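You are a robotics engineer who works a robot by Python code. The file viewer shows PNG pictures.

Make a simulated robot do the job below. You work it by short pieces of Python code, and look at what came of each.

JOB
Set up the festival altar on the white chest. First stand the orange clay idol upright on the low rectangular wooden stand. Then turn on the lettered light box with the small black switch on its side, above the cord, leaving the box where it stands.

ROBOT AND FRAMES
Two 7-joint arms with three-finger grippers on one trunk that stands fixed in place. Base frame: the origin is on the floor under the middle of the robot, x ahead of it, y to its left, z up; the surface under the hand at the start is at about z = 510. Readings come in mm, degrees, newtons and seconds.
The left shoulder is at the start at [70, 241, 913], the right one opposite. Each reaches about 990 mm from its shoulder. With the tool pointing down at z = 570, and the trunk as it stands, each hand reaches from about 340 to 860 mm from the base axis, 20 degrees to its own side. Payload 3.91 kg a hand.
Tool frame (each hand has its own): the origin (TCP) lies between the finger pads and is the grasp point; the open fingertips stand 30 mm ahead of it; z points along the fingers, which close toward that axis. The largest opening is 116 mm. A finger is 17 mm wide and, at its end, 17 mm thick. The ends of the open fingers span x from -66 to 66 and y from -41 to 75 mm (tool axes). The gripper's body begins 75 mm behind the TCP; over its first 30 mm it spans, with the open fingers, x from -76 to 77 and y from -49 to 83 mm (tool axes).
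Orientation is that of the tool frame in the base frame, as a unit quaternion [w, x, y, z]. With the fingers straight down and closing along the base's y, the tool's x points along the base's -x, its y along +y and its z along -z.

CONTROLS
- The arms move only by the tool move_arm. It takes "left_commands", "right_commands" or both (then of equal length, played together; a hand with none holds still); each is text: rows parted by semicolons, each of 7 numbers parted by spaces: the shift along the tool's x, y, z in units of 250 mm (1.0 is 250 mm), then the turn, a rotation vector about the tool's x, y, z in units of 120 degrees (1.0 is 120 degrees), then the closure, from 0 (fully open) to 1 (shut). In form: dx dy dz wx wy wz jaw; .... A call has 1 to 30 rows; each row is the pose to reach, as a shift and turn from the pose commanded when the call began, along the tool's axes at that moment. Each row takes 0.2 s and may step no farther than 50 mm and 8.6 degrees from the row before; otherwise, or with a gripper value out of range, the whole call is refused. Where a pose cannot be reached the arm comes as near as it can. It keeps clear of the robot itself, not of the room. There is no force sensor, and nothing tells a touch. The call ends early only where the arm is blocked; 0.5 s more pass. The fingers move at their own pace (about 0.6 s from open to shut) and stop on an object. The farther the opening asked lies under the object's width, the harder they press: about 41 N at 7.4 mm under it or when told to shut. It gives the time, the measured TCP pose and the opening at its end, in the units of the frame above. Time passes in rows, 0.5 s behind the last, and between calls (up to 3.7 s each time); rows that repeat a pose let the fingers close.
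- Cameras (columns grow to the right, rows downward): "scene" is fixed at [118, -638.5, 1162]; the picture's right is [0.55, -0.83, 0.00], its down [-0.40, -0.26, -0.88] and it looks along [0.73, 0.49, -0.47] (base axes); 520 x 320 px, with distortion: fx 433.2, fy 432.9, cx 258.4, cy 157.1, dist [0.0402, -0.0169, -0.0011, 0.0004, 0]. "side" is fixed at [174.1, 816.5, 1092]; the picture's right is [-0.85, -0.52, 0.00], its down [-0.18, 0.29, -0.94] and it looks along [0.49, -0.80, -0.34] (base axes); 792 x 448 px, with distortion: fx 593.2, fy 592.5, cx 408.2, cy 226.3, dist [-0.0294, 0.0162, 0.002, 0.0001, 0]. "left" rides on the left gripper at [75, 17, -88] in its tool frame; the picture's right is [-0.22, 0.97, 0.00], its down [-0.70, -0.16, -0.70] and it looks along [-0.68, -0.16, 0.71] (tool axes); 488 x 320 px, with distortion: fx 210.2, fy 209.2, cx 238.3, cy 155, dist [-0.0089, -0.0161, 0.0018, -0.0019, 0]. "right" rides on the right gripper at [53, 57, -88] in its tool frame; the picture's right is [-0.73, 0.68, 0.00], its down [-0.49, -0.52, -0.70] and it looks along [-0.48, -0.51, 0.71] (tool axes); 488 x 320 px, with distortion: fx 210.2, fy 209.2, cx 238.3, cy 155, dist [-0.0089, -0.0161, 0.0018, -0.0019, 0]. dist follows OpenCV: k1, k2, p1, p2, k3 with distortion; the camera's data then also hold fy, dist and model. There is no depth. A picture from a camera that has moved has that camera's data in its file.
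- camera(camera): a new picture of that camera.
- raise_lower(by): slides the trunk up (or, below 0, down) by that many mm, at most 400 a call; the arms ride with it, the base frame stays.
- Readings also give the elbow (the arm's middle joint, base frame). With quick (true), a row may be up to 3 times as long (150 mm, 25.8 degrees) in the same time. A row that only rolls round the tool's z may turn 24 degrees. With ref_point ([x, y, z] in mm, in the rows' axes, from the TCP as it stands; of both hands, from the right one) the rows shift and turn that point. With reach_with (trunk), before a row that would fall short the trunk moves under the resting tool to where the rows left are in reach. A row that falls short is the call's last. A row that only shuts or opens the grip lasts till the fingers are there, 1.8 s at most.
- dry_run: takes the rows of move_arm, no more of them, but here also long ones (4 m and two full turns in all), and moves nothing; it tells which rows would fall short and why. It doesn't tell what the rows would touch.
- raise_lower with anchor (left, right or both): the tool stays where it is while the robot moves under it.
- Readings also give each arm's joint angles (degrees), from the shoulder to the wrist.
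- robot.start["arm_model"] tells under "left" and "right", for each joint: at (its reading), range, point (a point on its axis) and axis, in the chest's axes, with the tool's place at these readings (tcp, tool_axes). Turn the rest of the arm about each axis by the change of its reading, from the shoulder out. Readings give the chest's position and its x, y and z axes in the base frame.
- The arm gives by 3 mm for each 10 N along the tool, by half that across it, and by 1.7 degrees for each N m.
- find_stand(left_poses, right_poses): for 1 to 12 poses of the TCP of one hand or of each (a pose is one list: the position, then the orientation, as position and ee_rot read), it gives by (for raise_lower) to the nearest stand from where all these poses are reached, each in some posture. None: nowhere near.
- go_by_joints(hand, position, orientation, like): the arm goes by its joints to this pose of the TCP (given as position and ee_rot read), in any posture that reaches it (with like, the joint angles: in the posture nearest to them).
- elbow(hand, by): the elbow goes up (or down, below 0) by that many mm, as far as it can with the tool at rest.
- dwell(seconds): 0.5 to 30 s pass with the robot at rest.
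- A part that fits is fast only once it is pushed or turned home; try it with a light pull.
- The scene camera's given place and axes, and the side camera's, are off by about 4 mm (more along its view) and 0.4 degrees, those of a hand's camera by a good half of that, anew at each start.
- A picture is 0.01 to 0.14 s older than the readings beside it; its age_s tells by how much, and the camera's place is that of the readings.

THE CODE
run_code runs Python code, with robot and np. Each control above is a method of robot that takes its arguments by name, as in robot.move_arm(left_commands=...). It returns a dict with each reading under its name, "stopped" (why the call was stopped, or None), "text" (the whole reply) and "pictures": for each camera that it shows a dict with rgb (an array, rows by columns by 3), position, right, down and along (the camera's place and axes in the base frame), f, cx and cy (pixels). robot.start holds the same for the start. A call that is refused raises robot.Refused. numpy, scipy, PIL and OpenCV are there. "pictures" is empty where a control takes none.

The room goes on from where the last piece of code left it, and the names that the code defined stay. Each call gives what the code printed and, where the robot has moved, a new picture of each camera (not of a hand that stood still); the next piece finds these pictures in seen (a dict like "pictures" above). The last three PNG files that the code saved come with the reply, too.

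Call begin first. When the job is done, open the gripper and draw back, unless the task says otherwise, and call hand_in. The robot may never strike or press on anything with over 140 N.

Request:
begin()

```text
The code runs in /workdir/runs/start0.
t: 0.0
left_position: [662.9, 91.7, 884.6]
left_ee_rot: [0.0, 0.001, 1.0, 0.001]
left_width: 115.8
left_joint angles: [147.6, -5.2, 14.9, 76.3, 20.4, -84.2, 40.9]
left_elbow: [293.4, 197.2, 1205.7]
right_position: [589.8, -428.4, 824.7]
right_ee_rot: [-0.001, 0.0, 1.0, 0.0]
right_width: 116.2
right_joint angles: [156.1, 15.4, -12.3, 94.2, 8.9, -69.4, 6.7]
right_elbow: [246.9, -346.5, 1227.9]
trunk travel left (down, up): [-450.0, 390.0]
chest position: [3.1, -2.4, 912.6]
chest axes: [[1.0, -0.0002, -0.0041], [0.0002, 1.0, 0.0011], [0.0041, -0.0011, 1.0]]
at 0 s; pictures: scene, right, left, side
```

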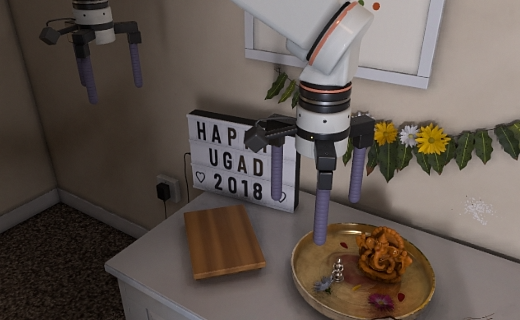

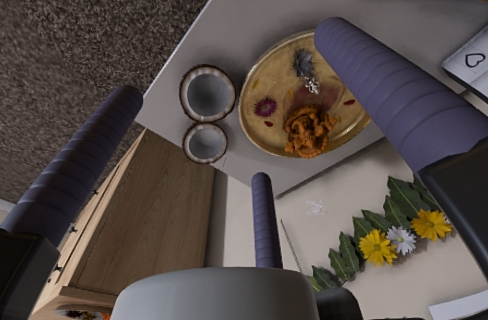

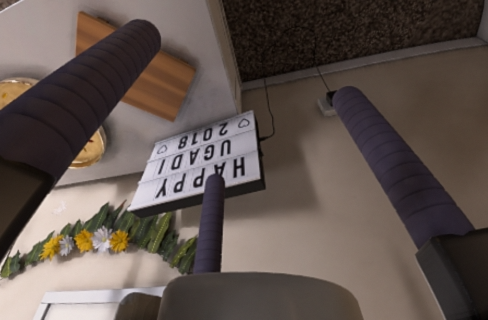

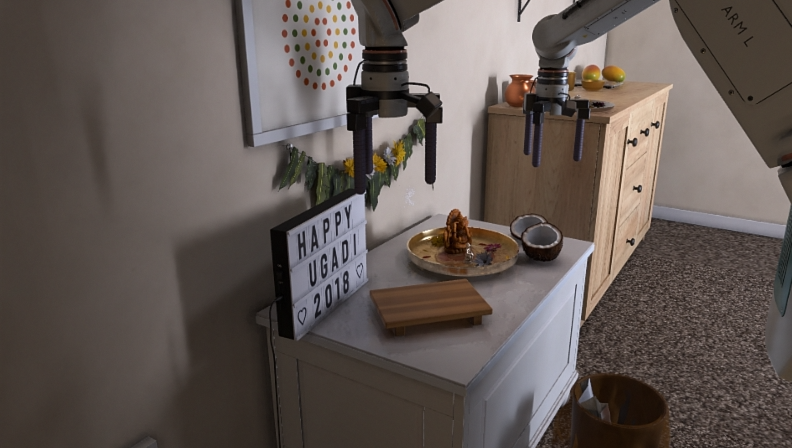

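```python
import cv2, json
from PIL import Image
S=robot.start
print(S.keys())
for k,p in S['pictures'].items():
    print(k,{a:(b if a!='rgb' else b.shape) for a,b in p.items()})
print(json.dumps(S['arm_model'],default=lambda x:np.array(x).tolist()))
def big(p,name,box=None,s=3):
    im=Image.fromarray(p['rgb'])
    if box: im=im.crop(box)
    im=im.resize((int(im.width*s),int(im.height*s)),Image.BICUBIC); im.save(name)
big(S['pictures']['side'],'a.png',(240,160,620,400),4)
big(S['pictures']['scene'],'b.png',(140,90,460,320),4)
big(S['pictures']['right'],'c.png',(160,0,400,200),5)
```

```text
dict_keys(['stopped', 'text', 't', 'left_position', 'left_ee_rot', 'left_width', 'left_joint angles', 'left_elbow', 'right_position', 'right_ee_rot', 'right_width', 'right_joint angles', 'right_elbow', 'trunk travel left (down, up)', 'chest position', 'chest axes', 'pictures', 'arm_model'])
scene {'position': array([ 118. , -638.5, 1162. ]), 'right': array([ 0.5517, -0.8341,  0.    ]), 'down': array([-0.3955, -0.2616, -0.8804]), 'along': array([ 0.7343,  0.4857, -0.4742]), 'f': 433.2, 'cx': 258.4, 'cy': 157.1, 'fy': 432.9, 'dist': array([ 0.0402, -0.0169, -0.0011,  0.0004,  0.    ]), 'model': 'radial', 'age_s': 0.07, 'rgb': (320, 520, 3)}
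right {'position': array([ 536.7, -372.2,  912. ]), 'right': array([7.321e-01, 6.812e-01, 1.000e-04]), 'down': array([ 0.4863, -0.5228,  0.7001]), 'along': array([ 0.477 , -0.5126, -0.714 ]), 'f': 210.2, 'cx': 238.3, 'cy': 155.0, 'fy': 209.2, 'dist': array([-0.0089, -0.0161,  0.0018, -0.0019,  0.    ]), 'model': 'radial', 'age_s': 0.043, 'rgb': (320, 488, 3)}
left {'position': array([587.1, 109. , 971. ]), 'right': array([2.257e-01, 9.742e-01, 2.000e-04]), 'down': array([ 0.6968, -0.1615,  0.6989]), 'along': array([ 0.6808, -0.1576, -0.7152]), 'f': 210.2, 'cx': 238.3, 'cy': 155.0, 'fy': 209.2, 'dist': array([-0.0089, -0.0161,  0.0018, -0.0019,  0.    ]), 'model': 'radial', 'age_s': 0.02, 'rgb': (320, 488, 3)}
side {'position': array([ 174.1,  816.5, 1092. ]), 'right': array([-0.8515, -0.5243,  0.    ]), 'down': array([-0.1759,  0.2856, -0.9421]), 'along': array([ 0.4939, -0.8022, -0.3354]), 'f': 593.2, 'cx': 408.2, 'cy': 226.3, 'fy': 592.5, 'dist': array([-0.0294,  0.0162,  0.002 ,  0.0001,  0.    ]), 'model': 'radial', 'age_s': 0.053, 'rgb': (448, 792, 3)}
{"left": {"at": [147.59, -5.16, 14.9, 76.29, 20.35, -84.19, 40.94], "range": [[-66.0, 170.0], [-23.0, 147.0], [-147.0, 147.0], [2.0, 144.0], [-164.0, 164.0], [-164.0, 164.0], [-172.0, 172.0]], "point": [[66.2, 166.1, 0.5], [66.2, 242.0, 0.4], [125.1, 232.1, 94.0], [288.7, 200.7, 295.0], [412.6, 166.1, 286.0], [653.4, 94.4, 201.5], [653.9, 94.3, 146.5]], "axis": [[0.0, -1.0, 0.0011], [-0.8464, 0.0006, 0.5325], [-0.5303, 0.089, -0.8431], [0.264, 0.9624, -0.0644], [-0.9084, 0.2705, 0.3189], [-0.571, -0.6537, 0.4966], [-0.0076, 0.0012, 1.0]], "slides": [false, false, false, false, false, false, false], "tcp": [655.2, 94.1, -23.5], "tool_axes": [[-1.0, -0.0004, -0.0076], [-0.0004, 1.0, -0.0012], [0.0076, -0.0012, -1.0]]},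 "right": {"at": [156.1, 15.45, -12.29, 94.21, 8.88, -69.36, 6.67], "range": [[-66.0, 170.0], [-23.0, 147.0], [-147.0, 147.0], [2.0, 144.0], [-164.0, 164.0], [-164.0, 164.0], [-172.0, 172.0]], "point": [[66.2, -164.0, 0.8], [66.2, -240.0, 0.9], [109.2, -269.4, 99.0], [237.8, -344.8, 313.4], [357.4, -377.1, 277.6], [580.5, -426.3, 143.1], [580.9, -426.5, 88.1]], "axis": [[0.0, -1.0, 0.0011], [0.9159, -0.0005, -0.4013], [0.3868, -0.2653, 0.8831], [0.2994, 0.942, 0.1518], [0.8414, -0.1856, -0.5075], [0.1045, -0.8613, -0.4972], [0.0078, -0.0026, -1.0]], "slides": [false, false, false, false, false, false, false], "tcp": [582.2, -426.9, -81.9], "tool_axes": [[-1.0, -0.0001, -0.0078], [-0.0001, 1.0, -0.0026], [0.0078, -0.0026, -1.0]]}}
at 0 s; pictures: a.png, b.png, c.png
```

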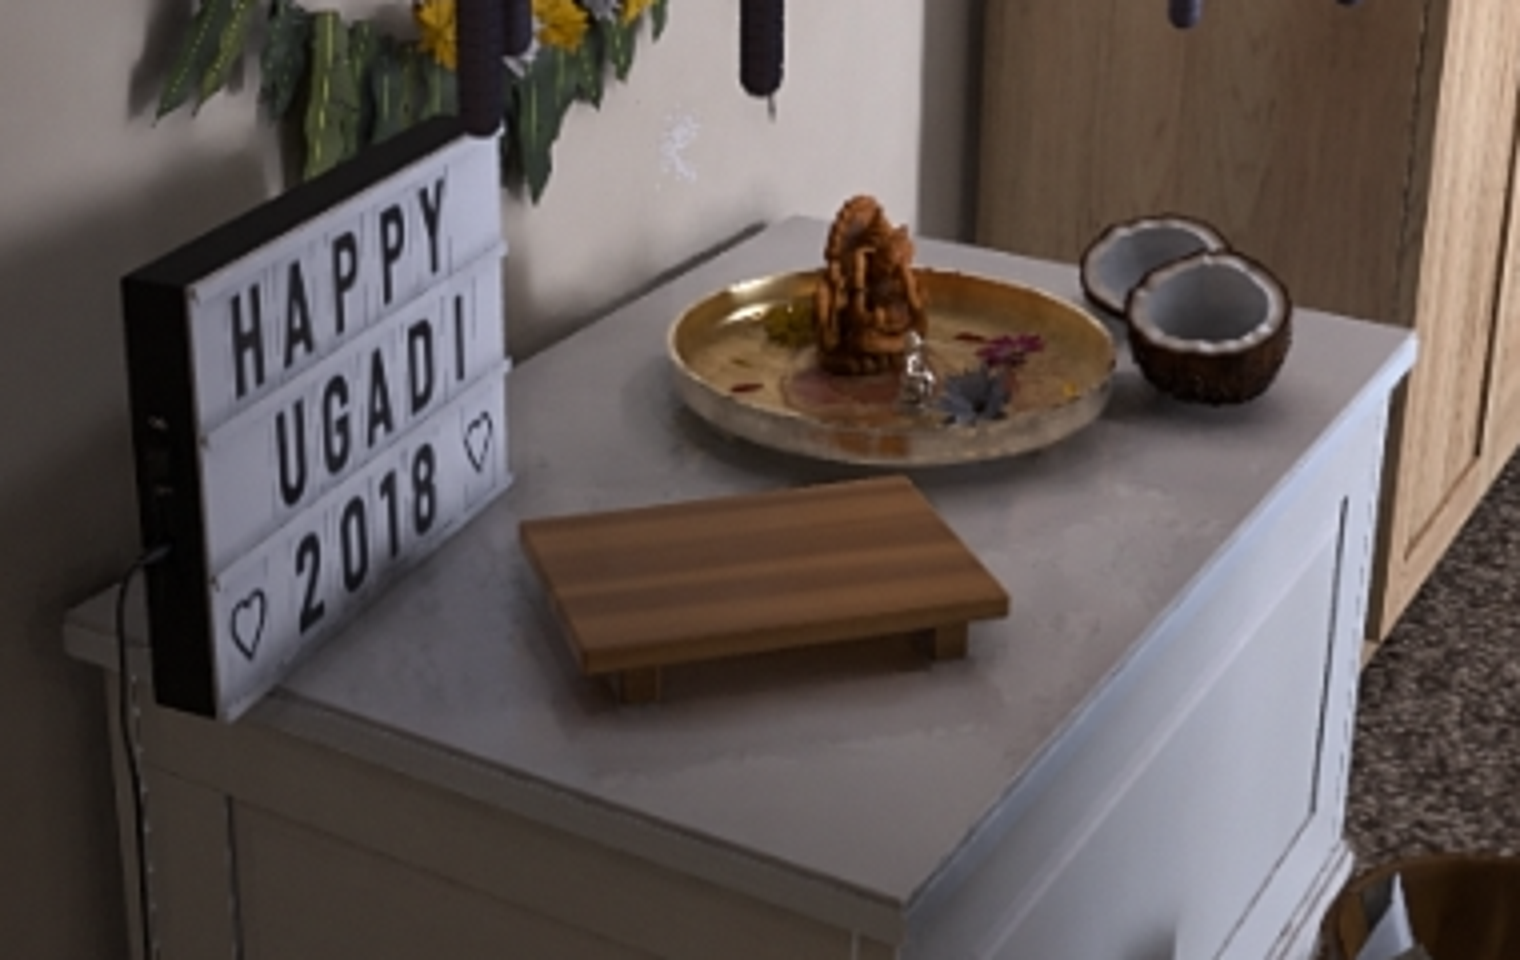

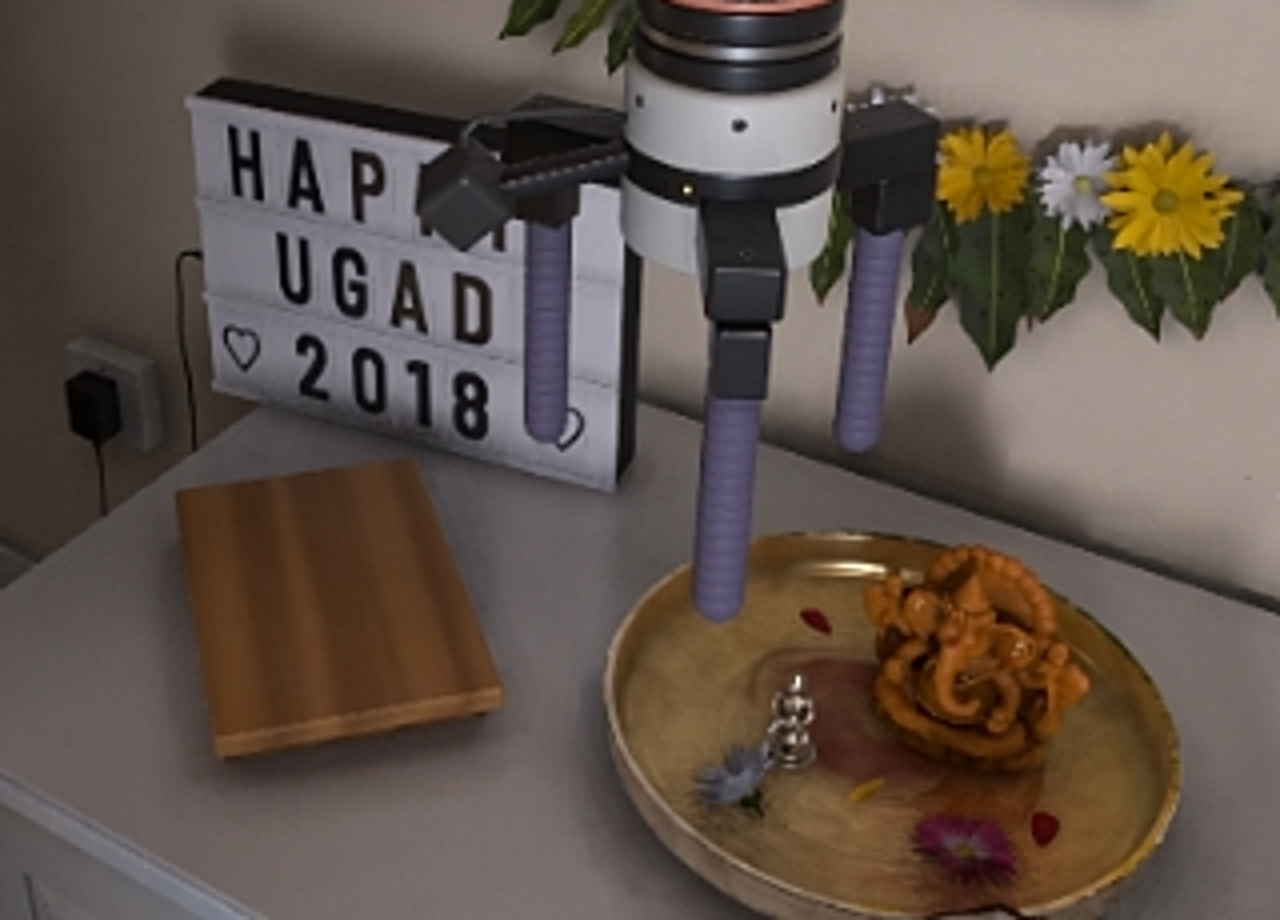

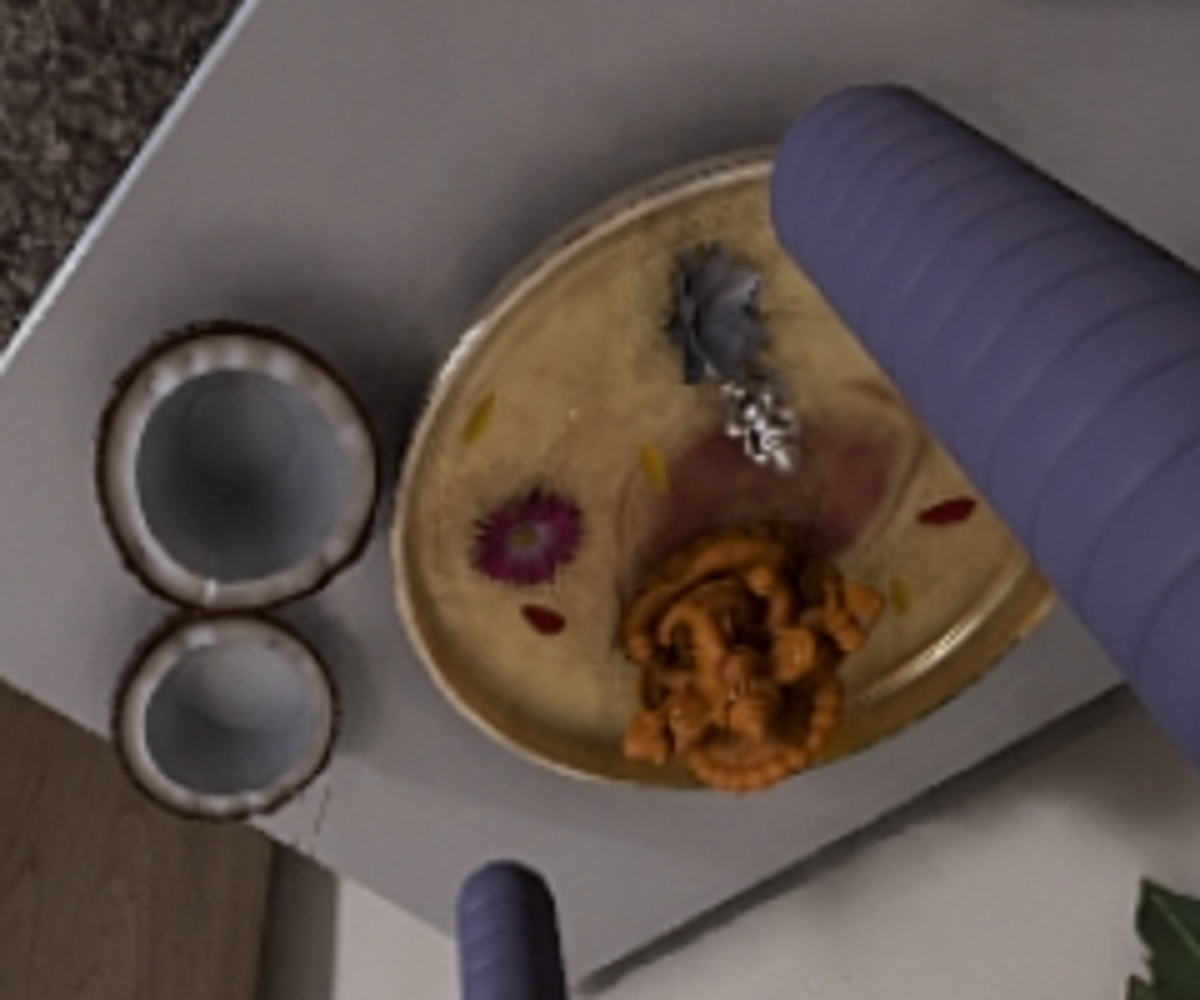

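```python
from scipy.spatial.transform import Rotation as Rot
np.set_printoptions(precision=1,suppress=True)
def Kof(p): return np.array([[p['f'],0,p['cx']],[0,p['fy'],p['cy']],[0,0,1.]])
def Rof(p): return np.array([p['right'],p['down'],p['along']],float)
def ray(p,uv):
    n=cv2.undistortPoints(np.array([[uv]],float),Kof(p),np.array(p['dist'],float))[0,0]
    d=Rof(p).T@np.array([n[0],n[1],1.]); return np.array(p['position'],float),d/np.linalg.norm(d)
def onz(p,uv,z):
    o,d=ray(p,uv); return o+d*(z-o[2])/d[2]
def tri(*obs):
    A=np.zeros((3,3));b=np.zeros(3);rs=[ray(p,uv) for p,uv in obs]
    for o,d in rs:
        M=np.eye(3)-np.outer(d,d);A+=M;b+=M@o
    X=np.linalg.solve(A,b)
    return X,np.array([np.linalg.norm(np.cross(X-o,d)) for o,d in rs])
def proj(p,X):
    X=np.atleast_2d(np.array(X,float)); c=(X-np.array(p['position']))@Rof(p).T
    return cv2.projectPoints(c,np.zeros(3),np.zeros(3),Kof(p),np.array(p['dist'],float))[0][:,0]
P=S['pictures']
A=lambda x,y:(240+x/4-.5,160+y/4-.5)
B=lambda x,y:(140+x/4-.5,90+y/4-.5)
C=lambda x,y:(160+x/5-.5,y/5-.5)
sd,sc,rg,lf=P['side'],P['scene'],P['right'],P['left']
print('stand corners')
for a,b in [((521,523),(414,459)),((585,655),(177,492)),((1007,598),(217,740)),((904,476),(501,686))]:
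    print(tri((sd,A(*a)),(sc,B(*b))))
print('box')
for a,b in [((190,288),(190,97)),((125,278),(222,77)),((222,718),(215,388)),((512,482),(612,490))]:
    print(tri((sd,A(*a)),(sc,B(*b))))
print('cord',tri((sd,A(165,550)),(sc,B(203,255))))
print('idol top',tri((sd,A(862,197)),(sc,B(975,548)),(rg,C(745,785))))
print('silver top',tri((sd,A(915,335)),(sc,B(797,677)),(rg,C(783,465))))
print('pink',tri((sd,A(1010,347)),(sc,B(965,850)),(rg,C(525,538))))
print('petal',tri((sd,A(745,387)),(sc,B(815,620)),(rg,C(947,512))))
print('petal2',tri((sd,A(968,338)),(sc,B(1045,828)),(rg,C(543,620))))
print('chest corner',tri((sd,A(905,905)),(sc,(105,264))))
for a in [(66,620),(905,905),(1415,330),(790,216)]: print(onz(sd,A(*a),510))
```

```text
stand corners
(array([ 843. , -111.9,  543.5]), array([2.3, 2.3]))
(array([735.8, -11.6, 542.8]), array([2.6, 2.6]))
(array([ 589.4, -170.5,  542.1]), array([2.4, 2.4]))
(array([ 696.5, -270. ,  545.1]), array([3.3, 3.3]))
box
(array([878.8,  85.1, 730.3]), array([1.4, 1.4]))
(array([914.6,  89.3, 730.3]), array([2.1, 2.1]))
(array([878.7,  84.5, 510.8]), array([0.6, 0.6]))
(array([ 920.5, -210.5,  511.2]), array([3.7, 3.7]))
cord (array([893.1,  99.7, 604. ]), array([2.3, 2.3]))
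idol top (array([ 823.7, -472.9,  633.6]), array([ 7. ,  9.8, 12.5]))
silver top (array([ 757.9, -407.2,  572. ]), array([4. , 3.9, 2.4]))
pink (array([ 735. , -504.4,  534. ]), array([1.6, 2.2, 1. ]))
petal (array([ 858.4, -377.3,  525.2]), array([2.5, 3.6, 2.2]))
petal2 (array([ 777.1, -530.2,  524.6]), array([3.3, 3.6, 1.3]))
chest corner (array([538.3,  41.7, 504.6]), array([1.2, 1.2]))
[1014.    52.1  510. ]
[533.6  49.6 510. ]
[ 534.3 -732.3  510. ]
[1017.2 -723.9  510. ]
at 0 s; pictures: none, as the robot has not moved
```

```python
def q2R(q): return Rot.from_quat([q[1],q[2],q[3],q[0]]).as_matrix()
def R2q(R):
    q=Rot.from_matrix(R).as_quat(); return [float(q[3]),float(q[0]),float(q[1]),float(q[2])]
last=dict(S)
cmd={h:[np.array(S[h+'_position'],float),q2R(S[h+'_ee_rot']),0.0] for h in('left','right')}
def meas(h): return np.array(last[h+'_position'],float),q2R(last[h+'_ee_rot'])
def sync(h): cmd[h][0],cmd[h][1]=meas(h)
def Rz(a): return Rot.from_euler('z',a,degrees=True).as_matrix()
def Ry(a): return Rot.from_euler('y',a,degrees=True).as_matrix()
def Rx(a): return Rot.from_euler('x',a,degrees=True).as_matrix()
DOWN=np.diag([-1.,1,-1])
def rows_for(h,poses):
    p0,R0,_=cmd[h]; out=[]
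    for p,R,j in poses:
        d=R0.T@(np.array(p)-p0)/250; w=Rot.from_matrix(R0.T@R).as_rotvec(degrees=True)/120
        out.append(' '.join('%.5f'%v for v in [*d,*w,j]))
    return '; '.join(out)
def interp(a,b,step,ang):
    pa,Ra,ja=a; pb,Rb,jb=b
    w=Rot.from_matrix(Ra.T@Rb).as_rotvec()
    n=int(max(1,np.ceil(np.linalg.norm(pb-pa)/step),np.ceil(np.degrees(np.linalg.norm(w))/ang)))
    return [(pa+(pb-pa)*t,Ra@Rot.from_rotvec(w*t).as_matrix(),ja+(jb-ja)*t) for t in np.arange(1,n+1)/n]
def report(h):
    p,R=meas(h)
    print(h,'t',last['t'],'pos',p,'err',p-cmd[h][0],'angerr %.1f'%np.degrees(Rot.from_matrix(cmd[h][1].T@R).magnitude()),'w',last[h+'_width'],'J',last[h+'_joint angles'],'elb',last[h+'_elbow'],'chest',last['chest position'],'stopped',last['stopped'])
def play(h,poses,quiet=False):
    global last
    while poses:
        ch,poses=poses[:30],poses[30:]
        r=robot.move_arm(**{h+'_commands':rows_for(h,ch)}); last=r
        cmd[h]=[np.array(ch[-1][0],float),ch[-1][1],ch[-1][2]]
        if r['stopped']:
            print(r['text']); report(h); sync(h); return r
    if not quiet: report(h)
    return r
def mv(h,p=None,R=None,j=None,step=30,ang=7,quiet=False):
    a=cmd[h]; b=(a[0] if p is None else np.array(p,float),a[1] if R is None else R,a[2] if j is None else j)
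    return play(h,interp(a,b,step,ang),quiet)
def dry(h,*poses):
    r=robot.dry_run(**{h+'_commands':rows_for(h,[(p,R,cmd[h][2]) for p,R in poses])}); print(r['text']); return r
def cam(n): 
    r=robot.camera(camera=n); return r['pictures'][n]
views=[]
dry('right',([740,-450,740],DOWN),([800,-465,730],DOWN))
r=mv('right',[730,-440,760],DOWN)
print(r['text']); print(r['pictures'].keys())
v=cam('right');views.append(v);big(v,'a.png',None,3)
```

```text
every row is in reach
right t 2.5 pos [ 729.3 -439.8  763.1] err [-0.7  0.2  3.1] angerr 0.1 w 116.2 J [129.6, 16.7, -4.9, 60.9, 15.2, -79.1, 9.2] elb [361.7, -349.2, 1113.4] chest [3.5, -2.4, 912.6] stopped None
t: 2.5
left_position: [662.5, 92.2, 884.9]
left_ee_rot: [-0.001, 0.001, 1.0, 0.001]
left_width: 115.8
left_joint angles: [147.7, -5.2, 14.9, 76.4, 20.4, -84.3, 41.0]
left_elbow: [291.7, 200.7, 1204.5]
right_position: [729.3, -439.8, 763.1]
right_ee_rot: [-0.001, 0.0, 1.0, 0.0]
right_width: 116.2
right_joint angles: [129.6, 16.7, -4.9, 60.9, 15.2, -79.1, 9.2]
right_elbow: [361.7, -349.2, 1113.4]
right joints allow a turn about the tool's z of: [180.0, -210.0]
trunk travel left (down, up): [-450.0, 390.0]
chest position: [3.5, -2.4, 912.6]
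chest axes: [[1.0, 0.0, -0.0046], [0.0, 1.0, 0.0011], [0.0046, -0.0011, 1.0]]
dict_keys([])
at 2 s; pictures: scene, right, side, a.png
```

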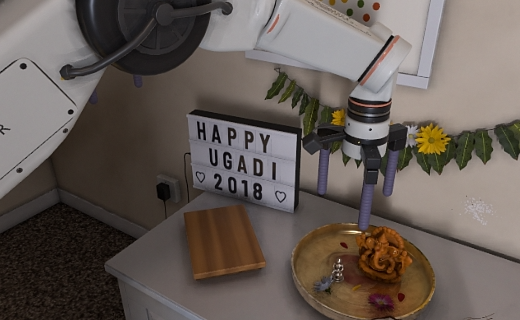

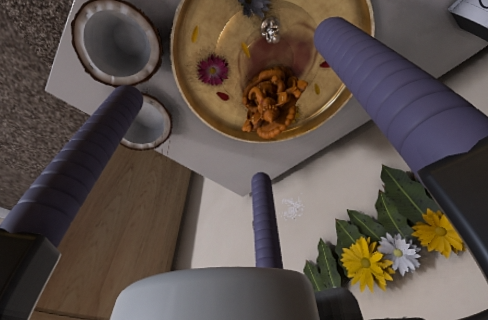

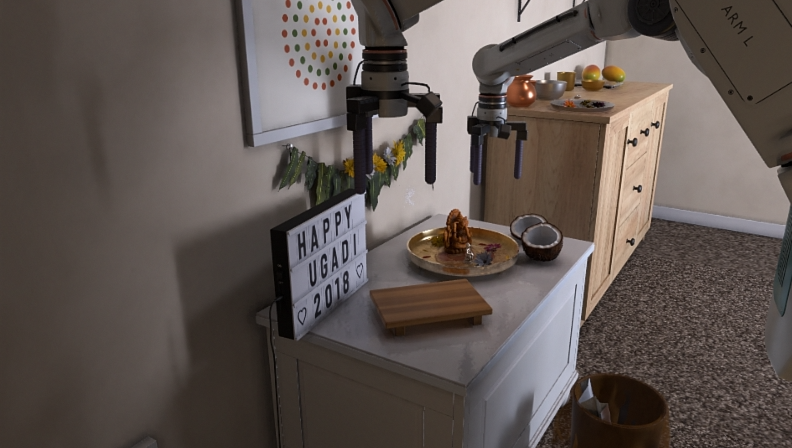

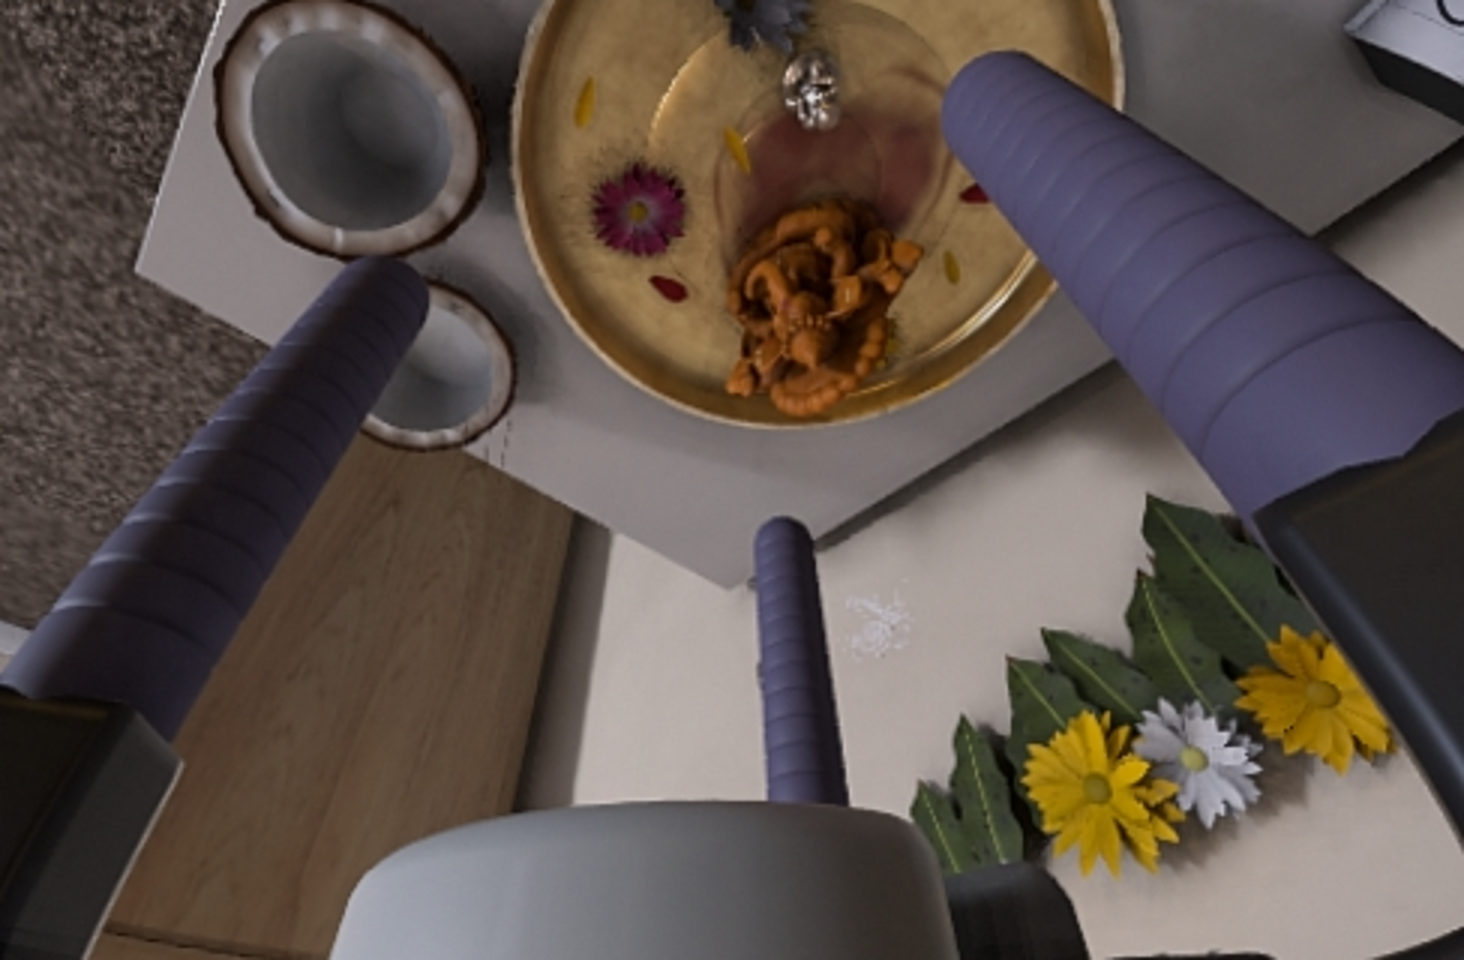

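```python
sync('right'); cmd['right'][0]=np.array([730,-440,760.]); cmd['right'][1]=DOWN.copy()
print(robot.find_stand(right_poses=[[800,-465,560,*R2q(DOWN)],[800,-465,720,*R2q(DOWN)],[715,-140,590,*R2q(DOWN)]])['text'])
mv('right',[785,-465,720],DOWN)
v=cam('right');views.append(v)
for a in (60,120):
    mv('right',None,Rz(a)@DOWN,ang=8)
    v=cam('right');views.append(v)
def crop_at(p,X,half=60,s=5):
    u=proj(p,X)[0]; x0=int(round(u[0]))-half; y0=int(round(u[1]))-half
    im=Image.fromarray(p['rgb']).crop((x0,y0,x0+2*half,y0+2*half)).resize((2*half*s,2*half*s),Image.BICUBIC)
    return im,(x0,y0)
def sheet(ims,name,cols=3):
    w,h=ims[0].size; n=len(ims); out=Image.new('RGB',(w*min(cols,n),h*((n+cols-1)//cols)))
    for i,im in enumerate(ims): out.paste(im,((i%cols)*w,(i//cols)*h))
    out.save(name)
cs=[crop_at(v,[805,-465,585],64,5) for v in views[1:]]
print([c[1] for c in cs]); sheet([c[0] for c in cs],'a.png')
```

```text
by: None
right t 3.5 pos [ 785.8 -464.8  721.5] err [0.8 0.2 1.5] angerr 0.4 w 116.2 J [111.1, 18.2, -0.3, 33.5, 20.9, -91.6, 11.6] elb [410.0, -358.9, 1009.5] chest [5.0, -0.8, 912.2] stopped None
right t 6.3 pos [ 784.  -464.5  722. ] err [-1.   0.5  2. ] angerr 0.1 w 116.2 J [112.3, 20.9, 7.7, 35.9, 11.3, -90.3, -46.2] elb [402.7, -369.0, 1017.3] chest [4.7, -0.7, 912.2] stopped None
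right t 8.3 pos [ 783.6 -466.7  721.8] err [-1.4 -1.7  1.8] angerr 0.4 w 116.2 J [111.5, 23.9, 16.8, 35.7, 2.5, -91.5, -103.3] elb [401.6, -382.2, 1007.9] chest [4.8, -0.9, 912.2] stopped None
[(187, 7), (169, 11), (156, -1)]
at 8 s; pictures: scene, right, side, a.png
```

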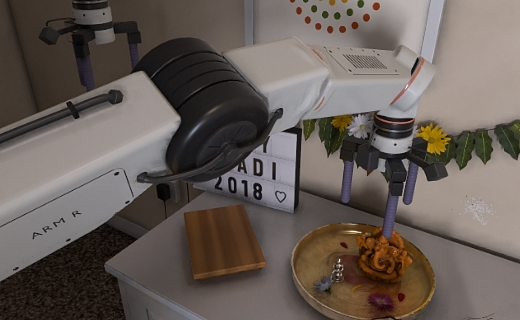

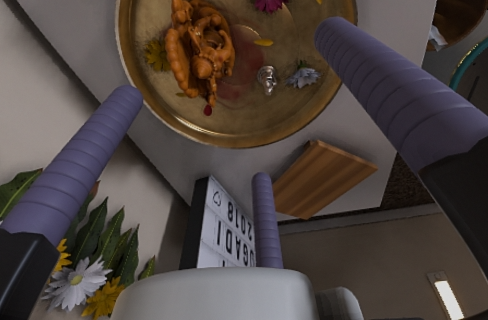

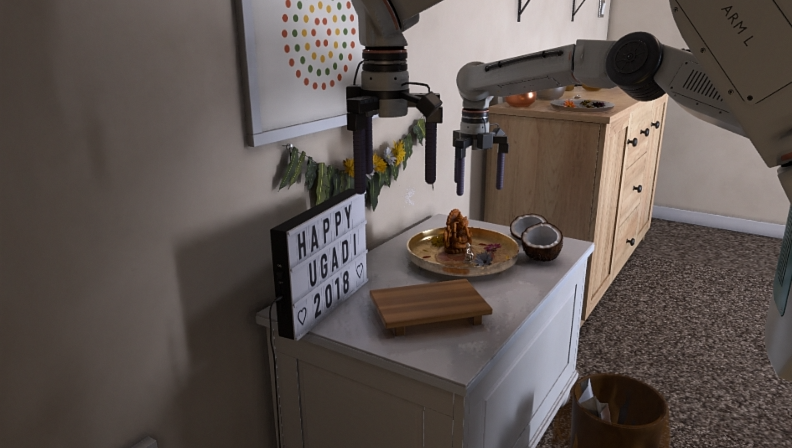

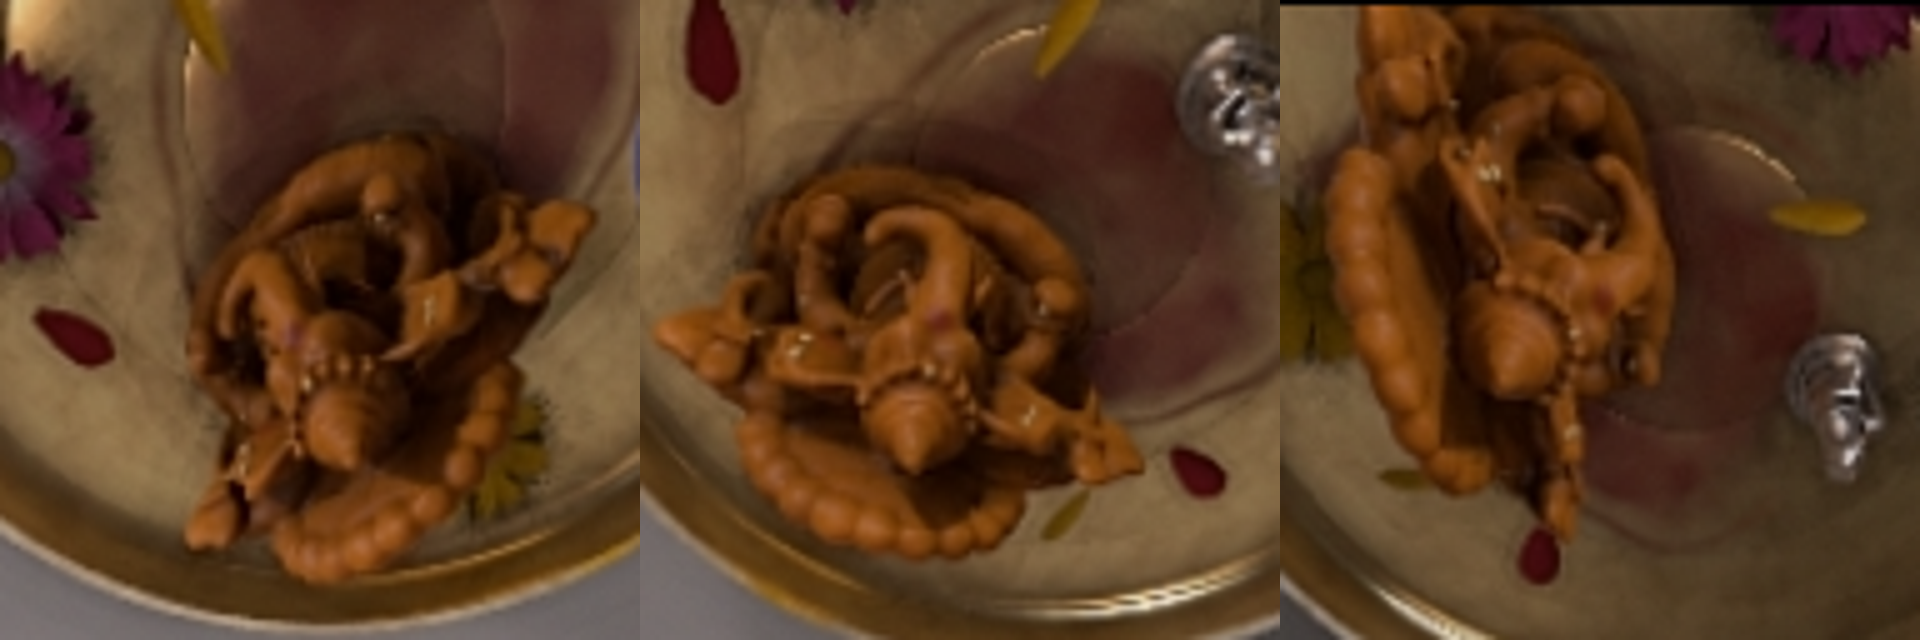

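```python
for a in (30,-60,-130):
    mv('right',[785,-465,725],Rz(a)@DOWN,ang=8)
    v=cam('right');views.append(v)
cs=[crop_at(v,[805,-465,585],64,5) for v in views[1:]]
print([c[1] for c in cs]); sheet([c[0] for c in cs],'a.png')
for v in views: print(v['position'])
```

```text
right t 11.0 pos [ 783.4 -464.5  726.4] err [-1.6  0.5  1.4] angerr 0.3 w 116.2 J [112.7, 19.3, 3.1, 35.7, 16.0, -90.4, -17.3] elb [407.2, -362.3, 1018.4] chest [4.8, -0.6, 912.2] stopped None
right t 13.8 pos [ 783.5 -463.2  726.4] err [-1.5  1.8  1.4] angerr 0.3 w 116.2 J [111.9, 15.6, -8.3, 34.5, 29.0, -91.1, 69.2] elb [408.7, -346.8, 1016.4] chest [5.0, -0.8, 912.2] stopped None
right t 16.0 pos [ 783.1 -462.7  726.7] err [-1.9  2.3  1.7] angerr 0.4 w 116.2 J [111.5, 13.1, -16.2, 34.9, 37.6, -91.1, 136.8] elb [413.3, -335.2, 1016.8] chest [4.8, -0.6, 912.2] stopped None
[(187, 7), (169, 11), (156, -1), (180, 10), (195, -15), (175, -32)]
[ 676.  -383.1  850.4]
[ 733.4 -407.7  808.8]
[ 709.  -481.3  808.7]
[ 761.5 -540.3  808.1]
[ 709.4 -440.7  812.7]
[ 806.5 -390.   813.1]
[ 860.7 -461.5  814. ]
at 16 s; pictures: scene, right, side, a.png
```

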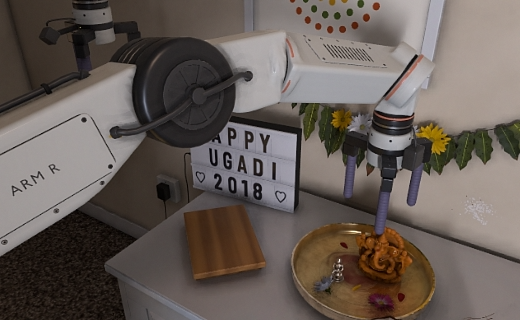

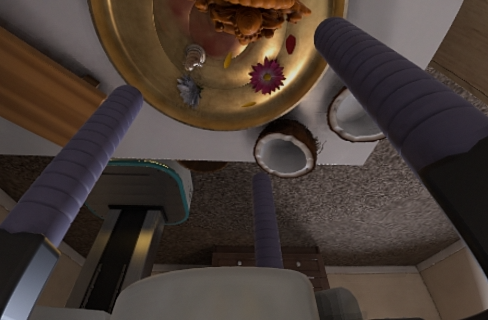

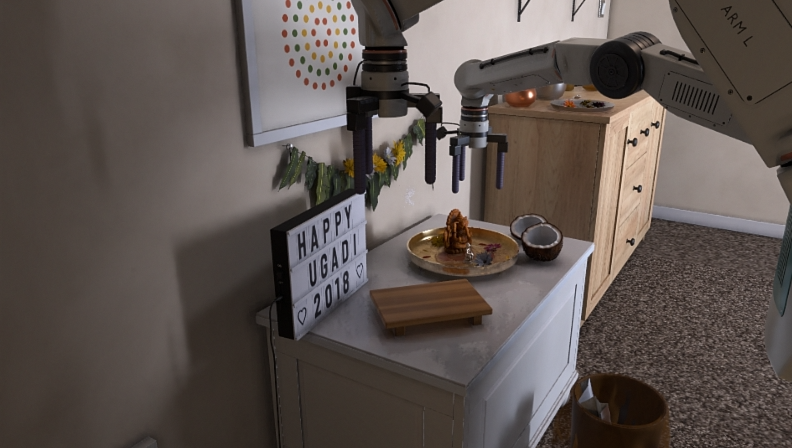

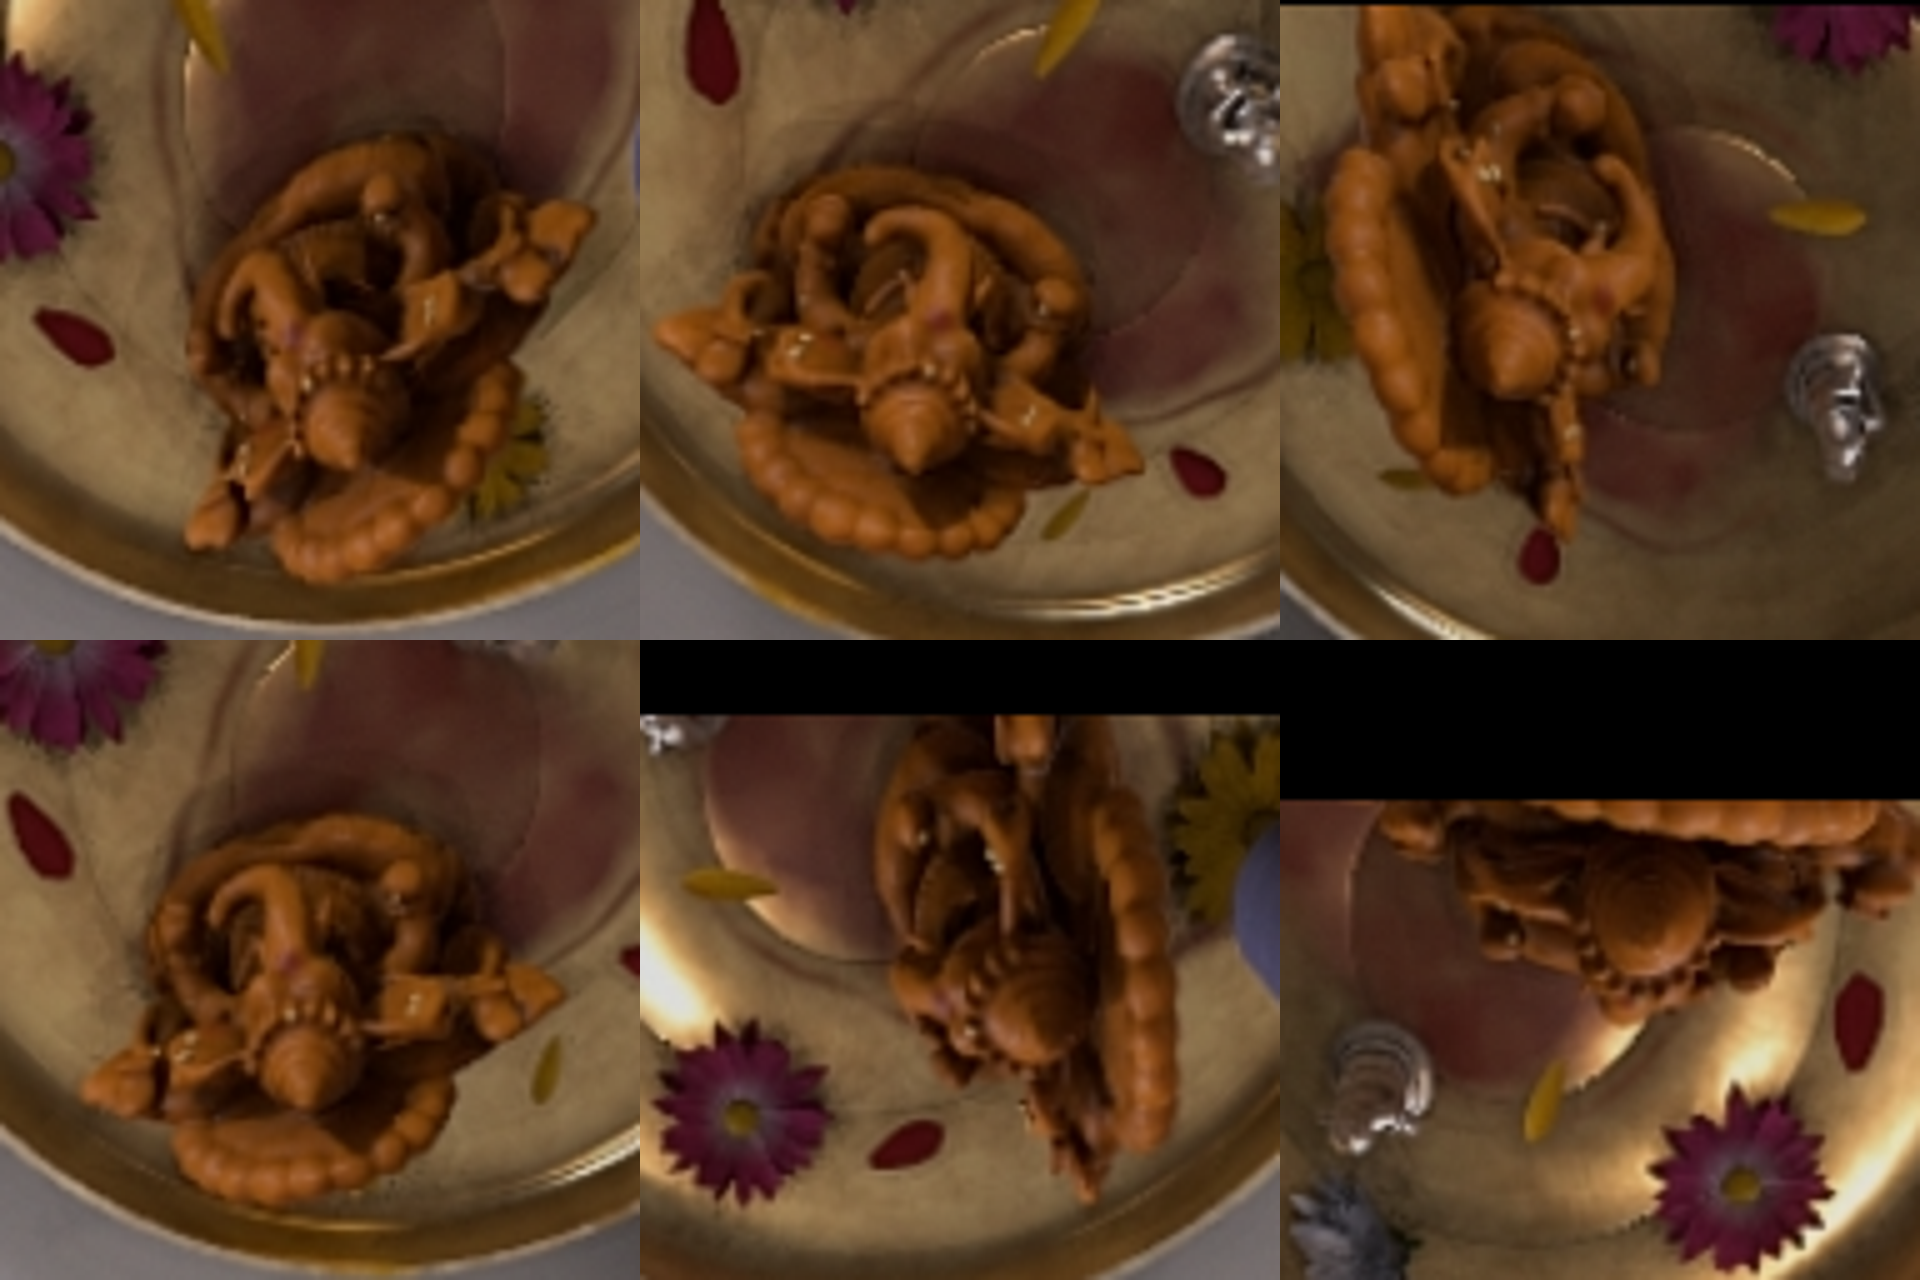

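```python
offs=[c[1] for c in cs]
def SH(x,y):
    i=int(x//640)+3*int(y//640); return views[1+i],(offs[i][0]+(x%640)/5-.5,offs[i][1]+(y%640)/5-.5)
def T(name,*pts): 
    X,e=tri(*[SH(*p) for p in pts]); print(name,X,e); return X
F={}
F['crown']=T('crown',(347,462),(915,468),(1508,378),(305,1100),(1048,1030),(1655,905))
F['bindi']=T('bindi',(293,335),(938,322),(1603,297),(288,965),(940,1003))
F['handL']=T('hand +y tip',(592,215),(1140,465),(563,993),(1563,535))
F['handR']=T('hand -y tip',(195,540),(657,328),(85,1092),(1088,1195))
F['lowhand+']=T('low hand +y',(380,195),(1055,298),(402,882),(905,820))
F['lowhand-']=T('low hand -y',(828,215),(1580,103),(172,920))
F['trunk']=T('trunk tip',(228,332),(872,238),(1607,162),(220,920))
T('petal',(75,337),(712,50),(42,835),(907,1143),(1860,1020))
T('pink',(3,160),(740,1117),(1742,1185))
T('petalY',(1068,38),(1818,217),(727,885),(1545,1100))
T('petalR2',(1198,472),(1538,557))
T('petalY2',(1066,515),(1405,478),(546,1070))
T('halo+',(505,375),(1010,515),(1462,475),(440,1090),(1115,810))
T('halo-',(290,535),(755,435),(1362,170),(190,1140),(1145,1130))
T('silver',(1262,160),(1843,470))
print(onz(views[1],(offs[0][0]+380/5,offs[0][1]+130/5),525))
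```

```text
crown [ 819.3 -471.9  618.3] [1.8 3.2 0.9 1.5 2.5 2.3]
bindi [ 800.9 -470.5  591.5] [0.8 2.  1.3 0.8 2.3]
hand +y tip [ 834.8 -413.2  573.1] [0.7 1.1 0.9 0.6]
hand -y tip [ 823.1 -530.4  578. ] [1.1 1.4 1.2 1.4]
low hand +y [ 801.3 -443.   564.1] [0.6 1.8 1.3 1.9]
low hand -y [ 798.1 -498.8  556.7] [1.2 0.9 2. ]
trunk tip [ 797.4 -487.6  564.1] [0.2 1.7 1.2 0.6]
petal [ 778.5 -531.9  520.7] [0.2 1.8 0.8 1.6 1.2]
pink [ 736.9 -505.6  529.1] [1.9 1.5 1.7]
petalY [ 756.  -451.7  525.3] [2.3 1.7 2.8 0.5]
petalR2 [ 863.4 -378.4  518.6] [0.2 0.2]
petalY2 [ 891.8 -413.8  512.3] [1.  1.7 2.3]
halo+ [ 840.1 -445.3  595.4] [2.1 3.2 3.9 2.4 3. ]
halo- [ 834.9 -506.3  594.1] [2.2 1.8 0.4 0.9 1.2]
silver [ 762.9 -409.8  570.9] [0.8 0.8]
[ 801.9 -438.   525. ]
at 16 s; pictures: none, as the robot has not moved
```

```python
mv('right',[780,-330,725],Rz(-40)@DOWN,ang=8)
mv('right',[795,-325,630],Rz(-25)@DOWN)
v=cam('right');views.append(v)
mv('right',[780,-330,700],Rz(0)@DOWN,ang=8)
mv('right',[660,-450,700],Rz(55)@DOWN,ang=8)
mv('right',[660,-450,640],Rz(55)@DOWN,ang=8)
v=cam('right');views.append(v)
cs2=[crop_at(v,[815,-470,575],64,7) for v in views[-2:]]
print([c[1] for c in cs2]); sheet([c[0] for c in cs2],'a.png')
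```

```text
right t 19.2 pos [ 779.  -329.9  725.3] err [-1.   0.1  0.3] angerr 0.3 w 116.2 J [120.7, 6.9, -1.9, 52.6, 20.4, -79.8, 56.8] elb [402.3, -284.4, 1070.4] chest [4.8, -0.3, 912.2] stopped None
right t 20.5 pos [ 793.1 -325.3  630.9] err [-1.9 -0.3  0.9] angerr 0.3 w 116.2 J [109.6, 7.7, 1.2, 45.9, 16.7, -74.4, 41.0] elb [426.6, -289.9, 1007.9] chest [5.0, -0.4, 912.3] stopped None
right t 21.7 pos [ 778.9 -329.5  700.9] err [-1.1  0.5  0.9] angerr 0.2 w 116.2 J [118.9, 10.5, 4.8, 53.0, 11.7, -77.4, 18.9] elb [406.2, -305.5, 1059.2] chest [4.7, -0.3, 912.2] stopped None
right t 23.5 pos [ 658.2 -448.8  700.7] err [-1.8  1.2  0.7] angerr 0.4 w 116.2 J [136.5, 31.3, 5.1, 81.3, -13.4, -65.7, -37.6] elb [312.1, -429.3, 1122.9] chest [3.6, 0.3, 912.9] stopped None
right t 24.4 pos [ 658.2 -450.7  639.1] err [-1.8 -0.7 -0.9] angerr 0.3 w 116.2 J [130.2, 31.1, 5.4, 80.9, -15.9, -58.9, -39.3] elb [332.5, -433.4, 1094.5] chest [3.8, 0.4, 913.0] stopped None
[(155, 139), (141, 136)]
at 24 s; pictures: scene, right, side, a.png
```

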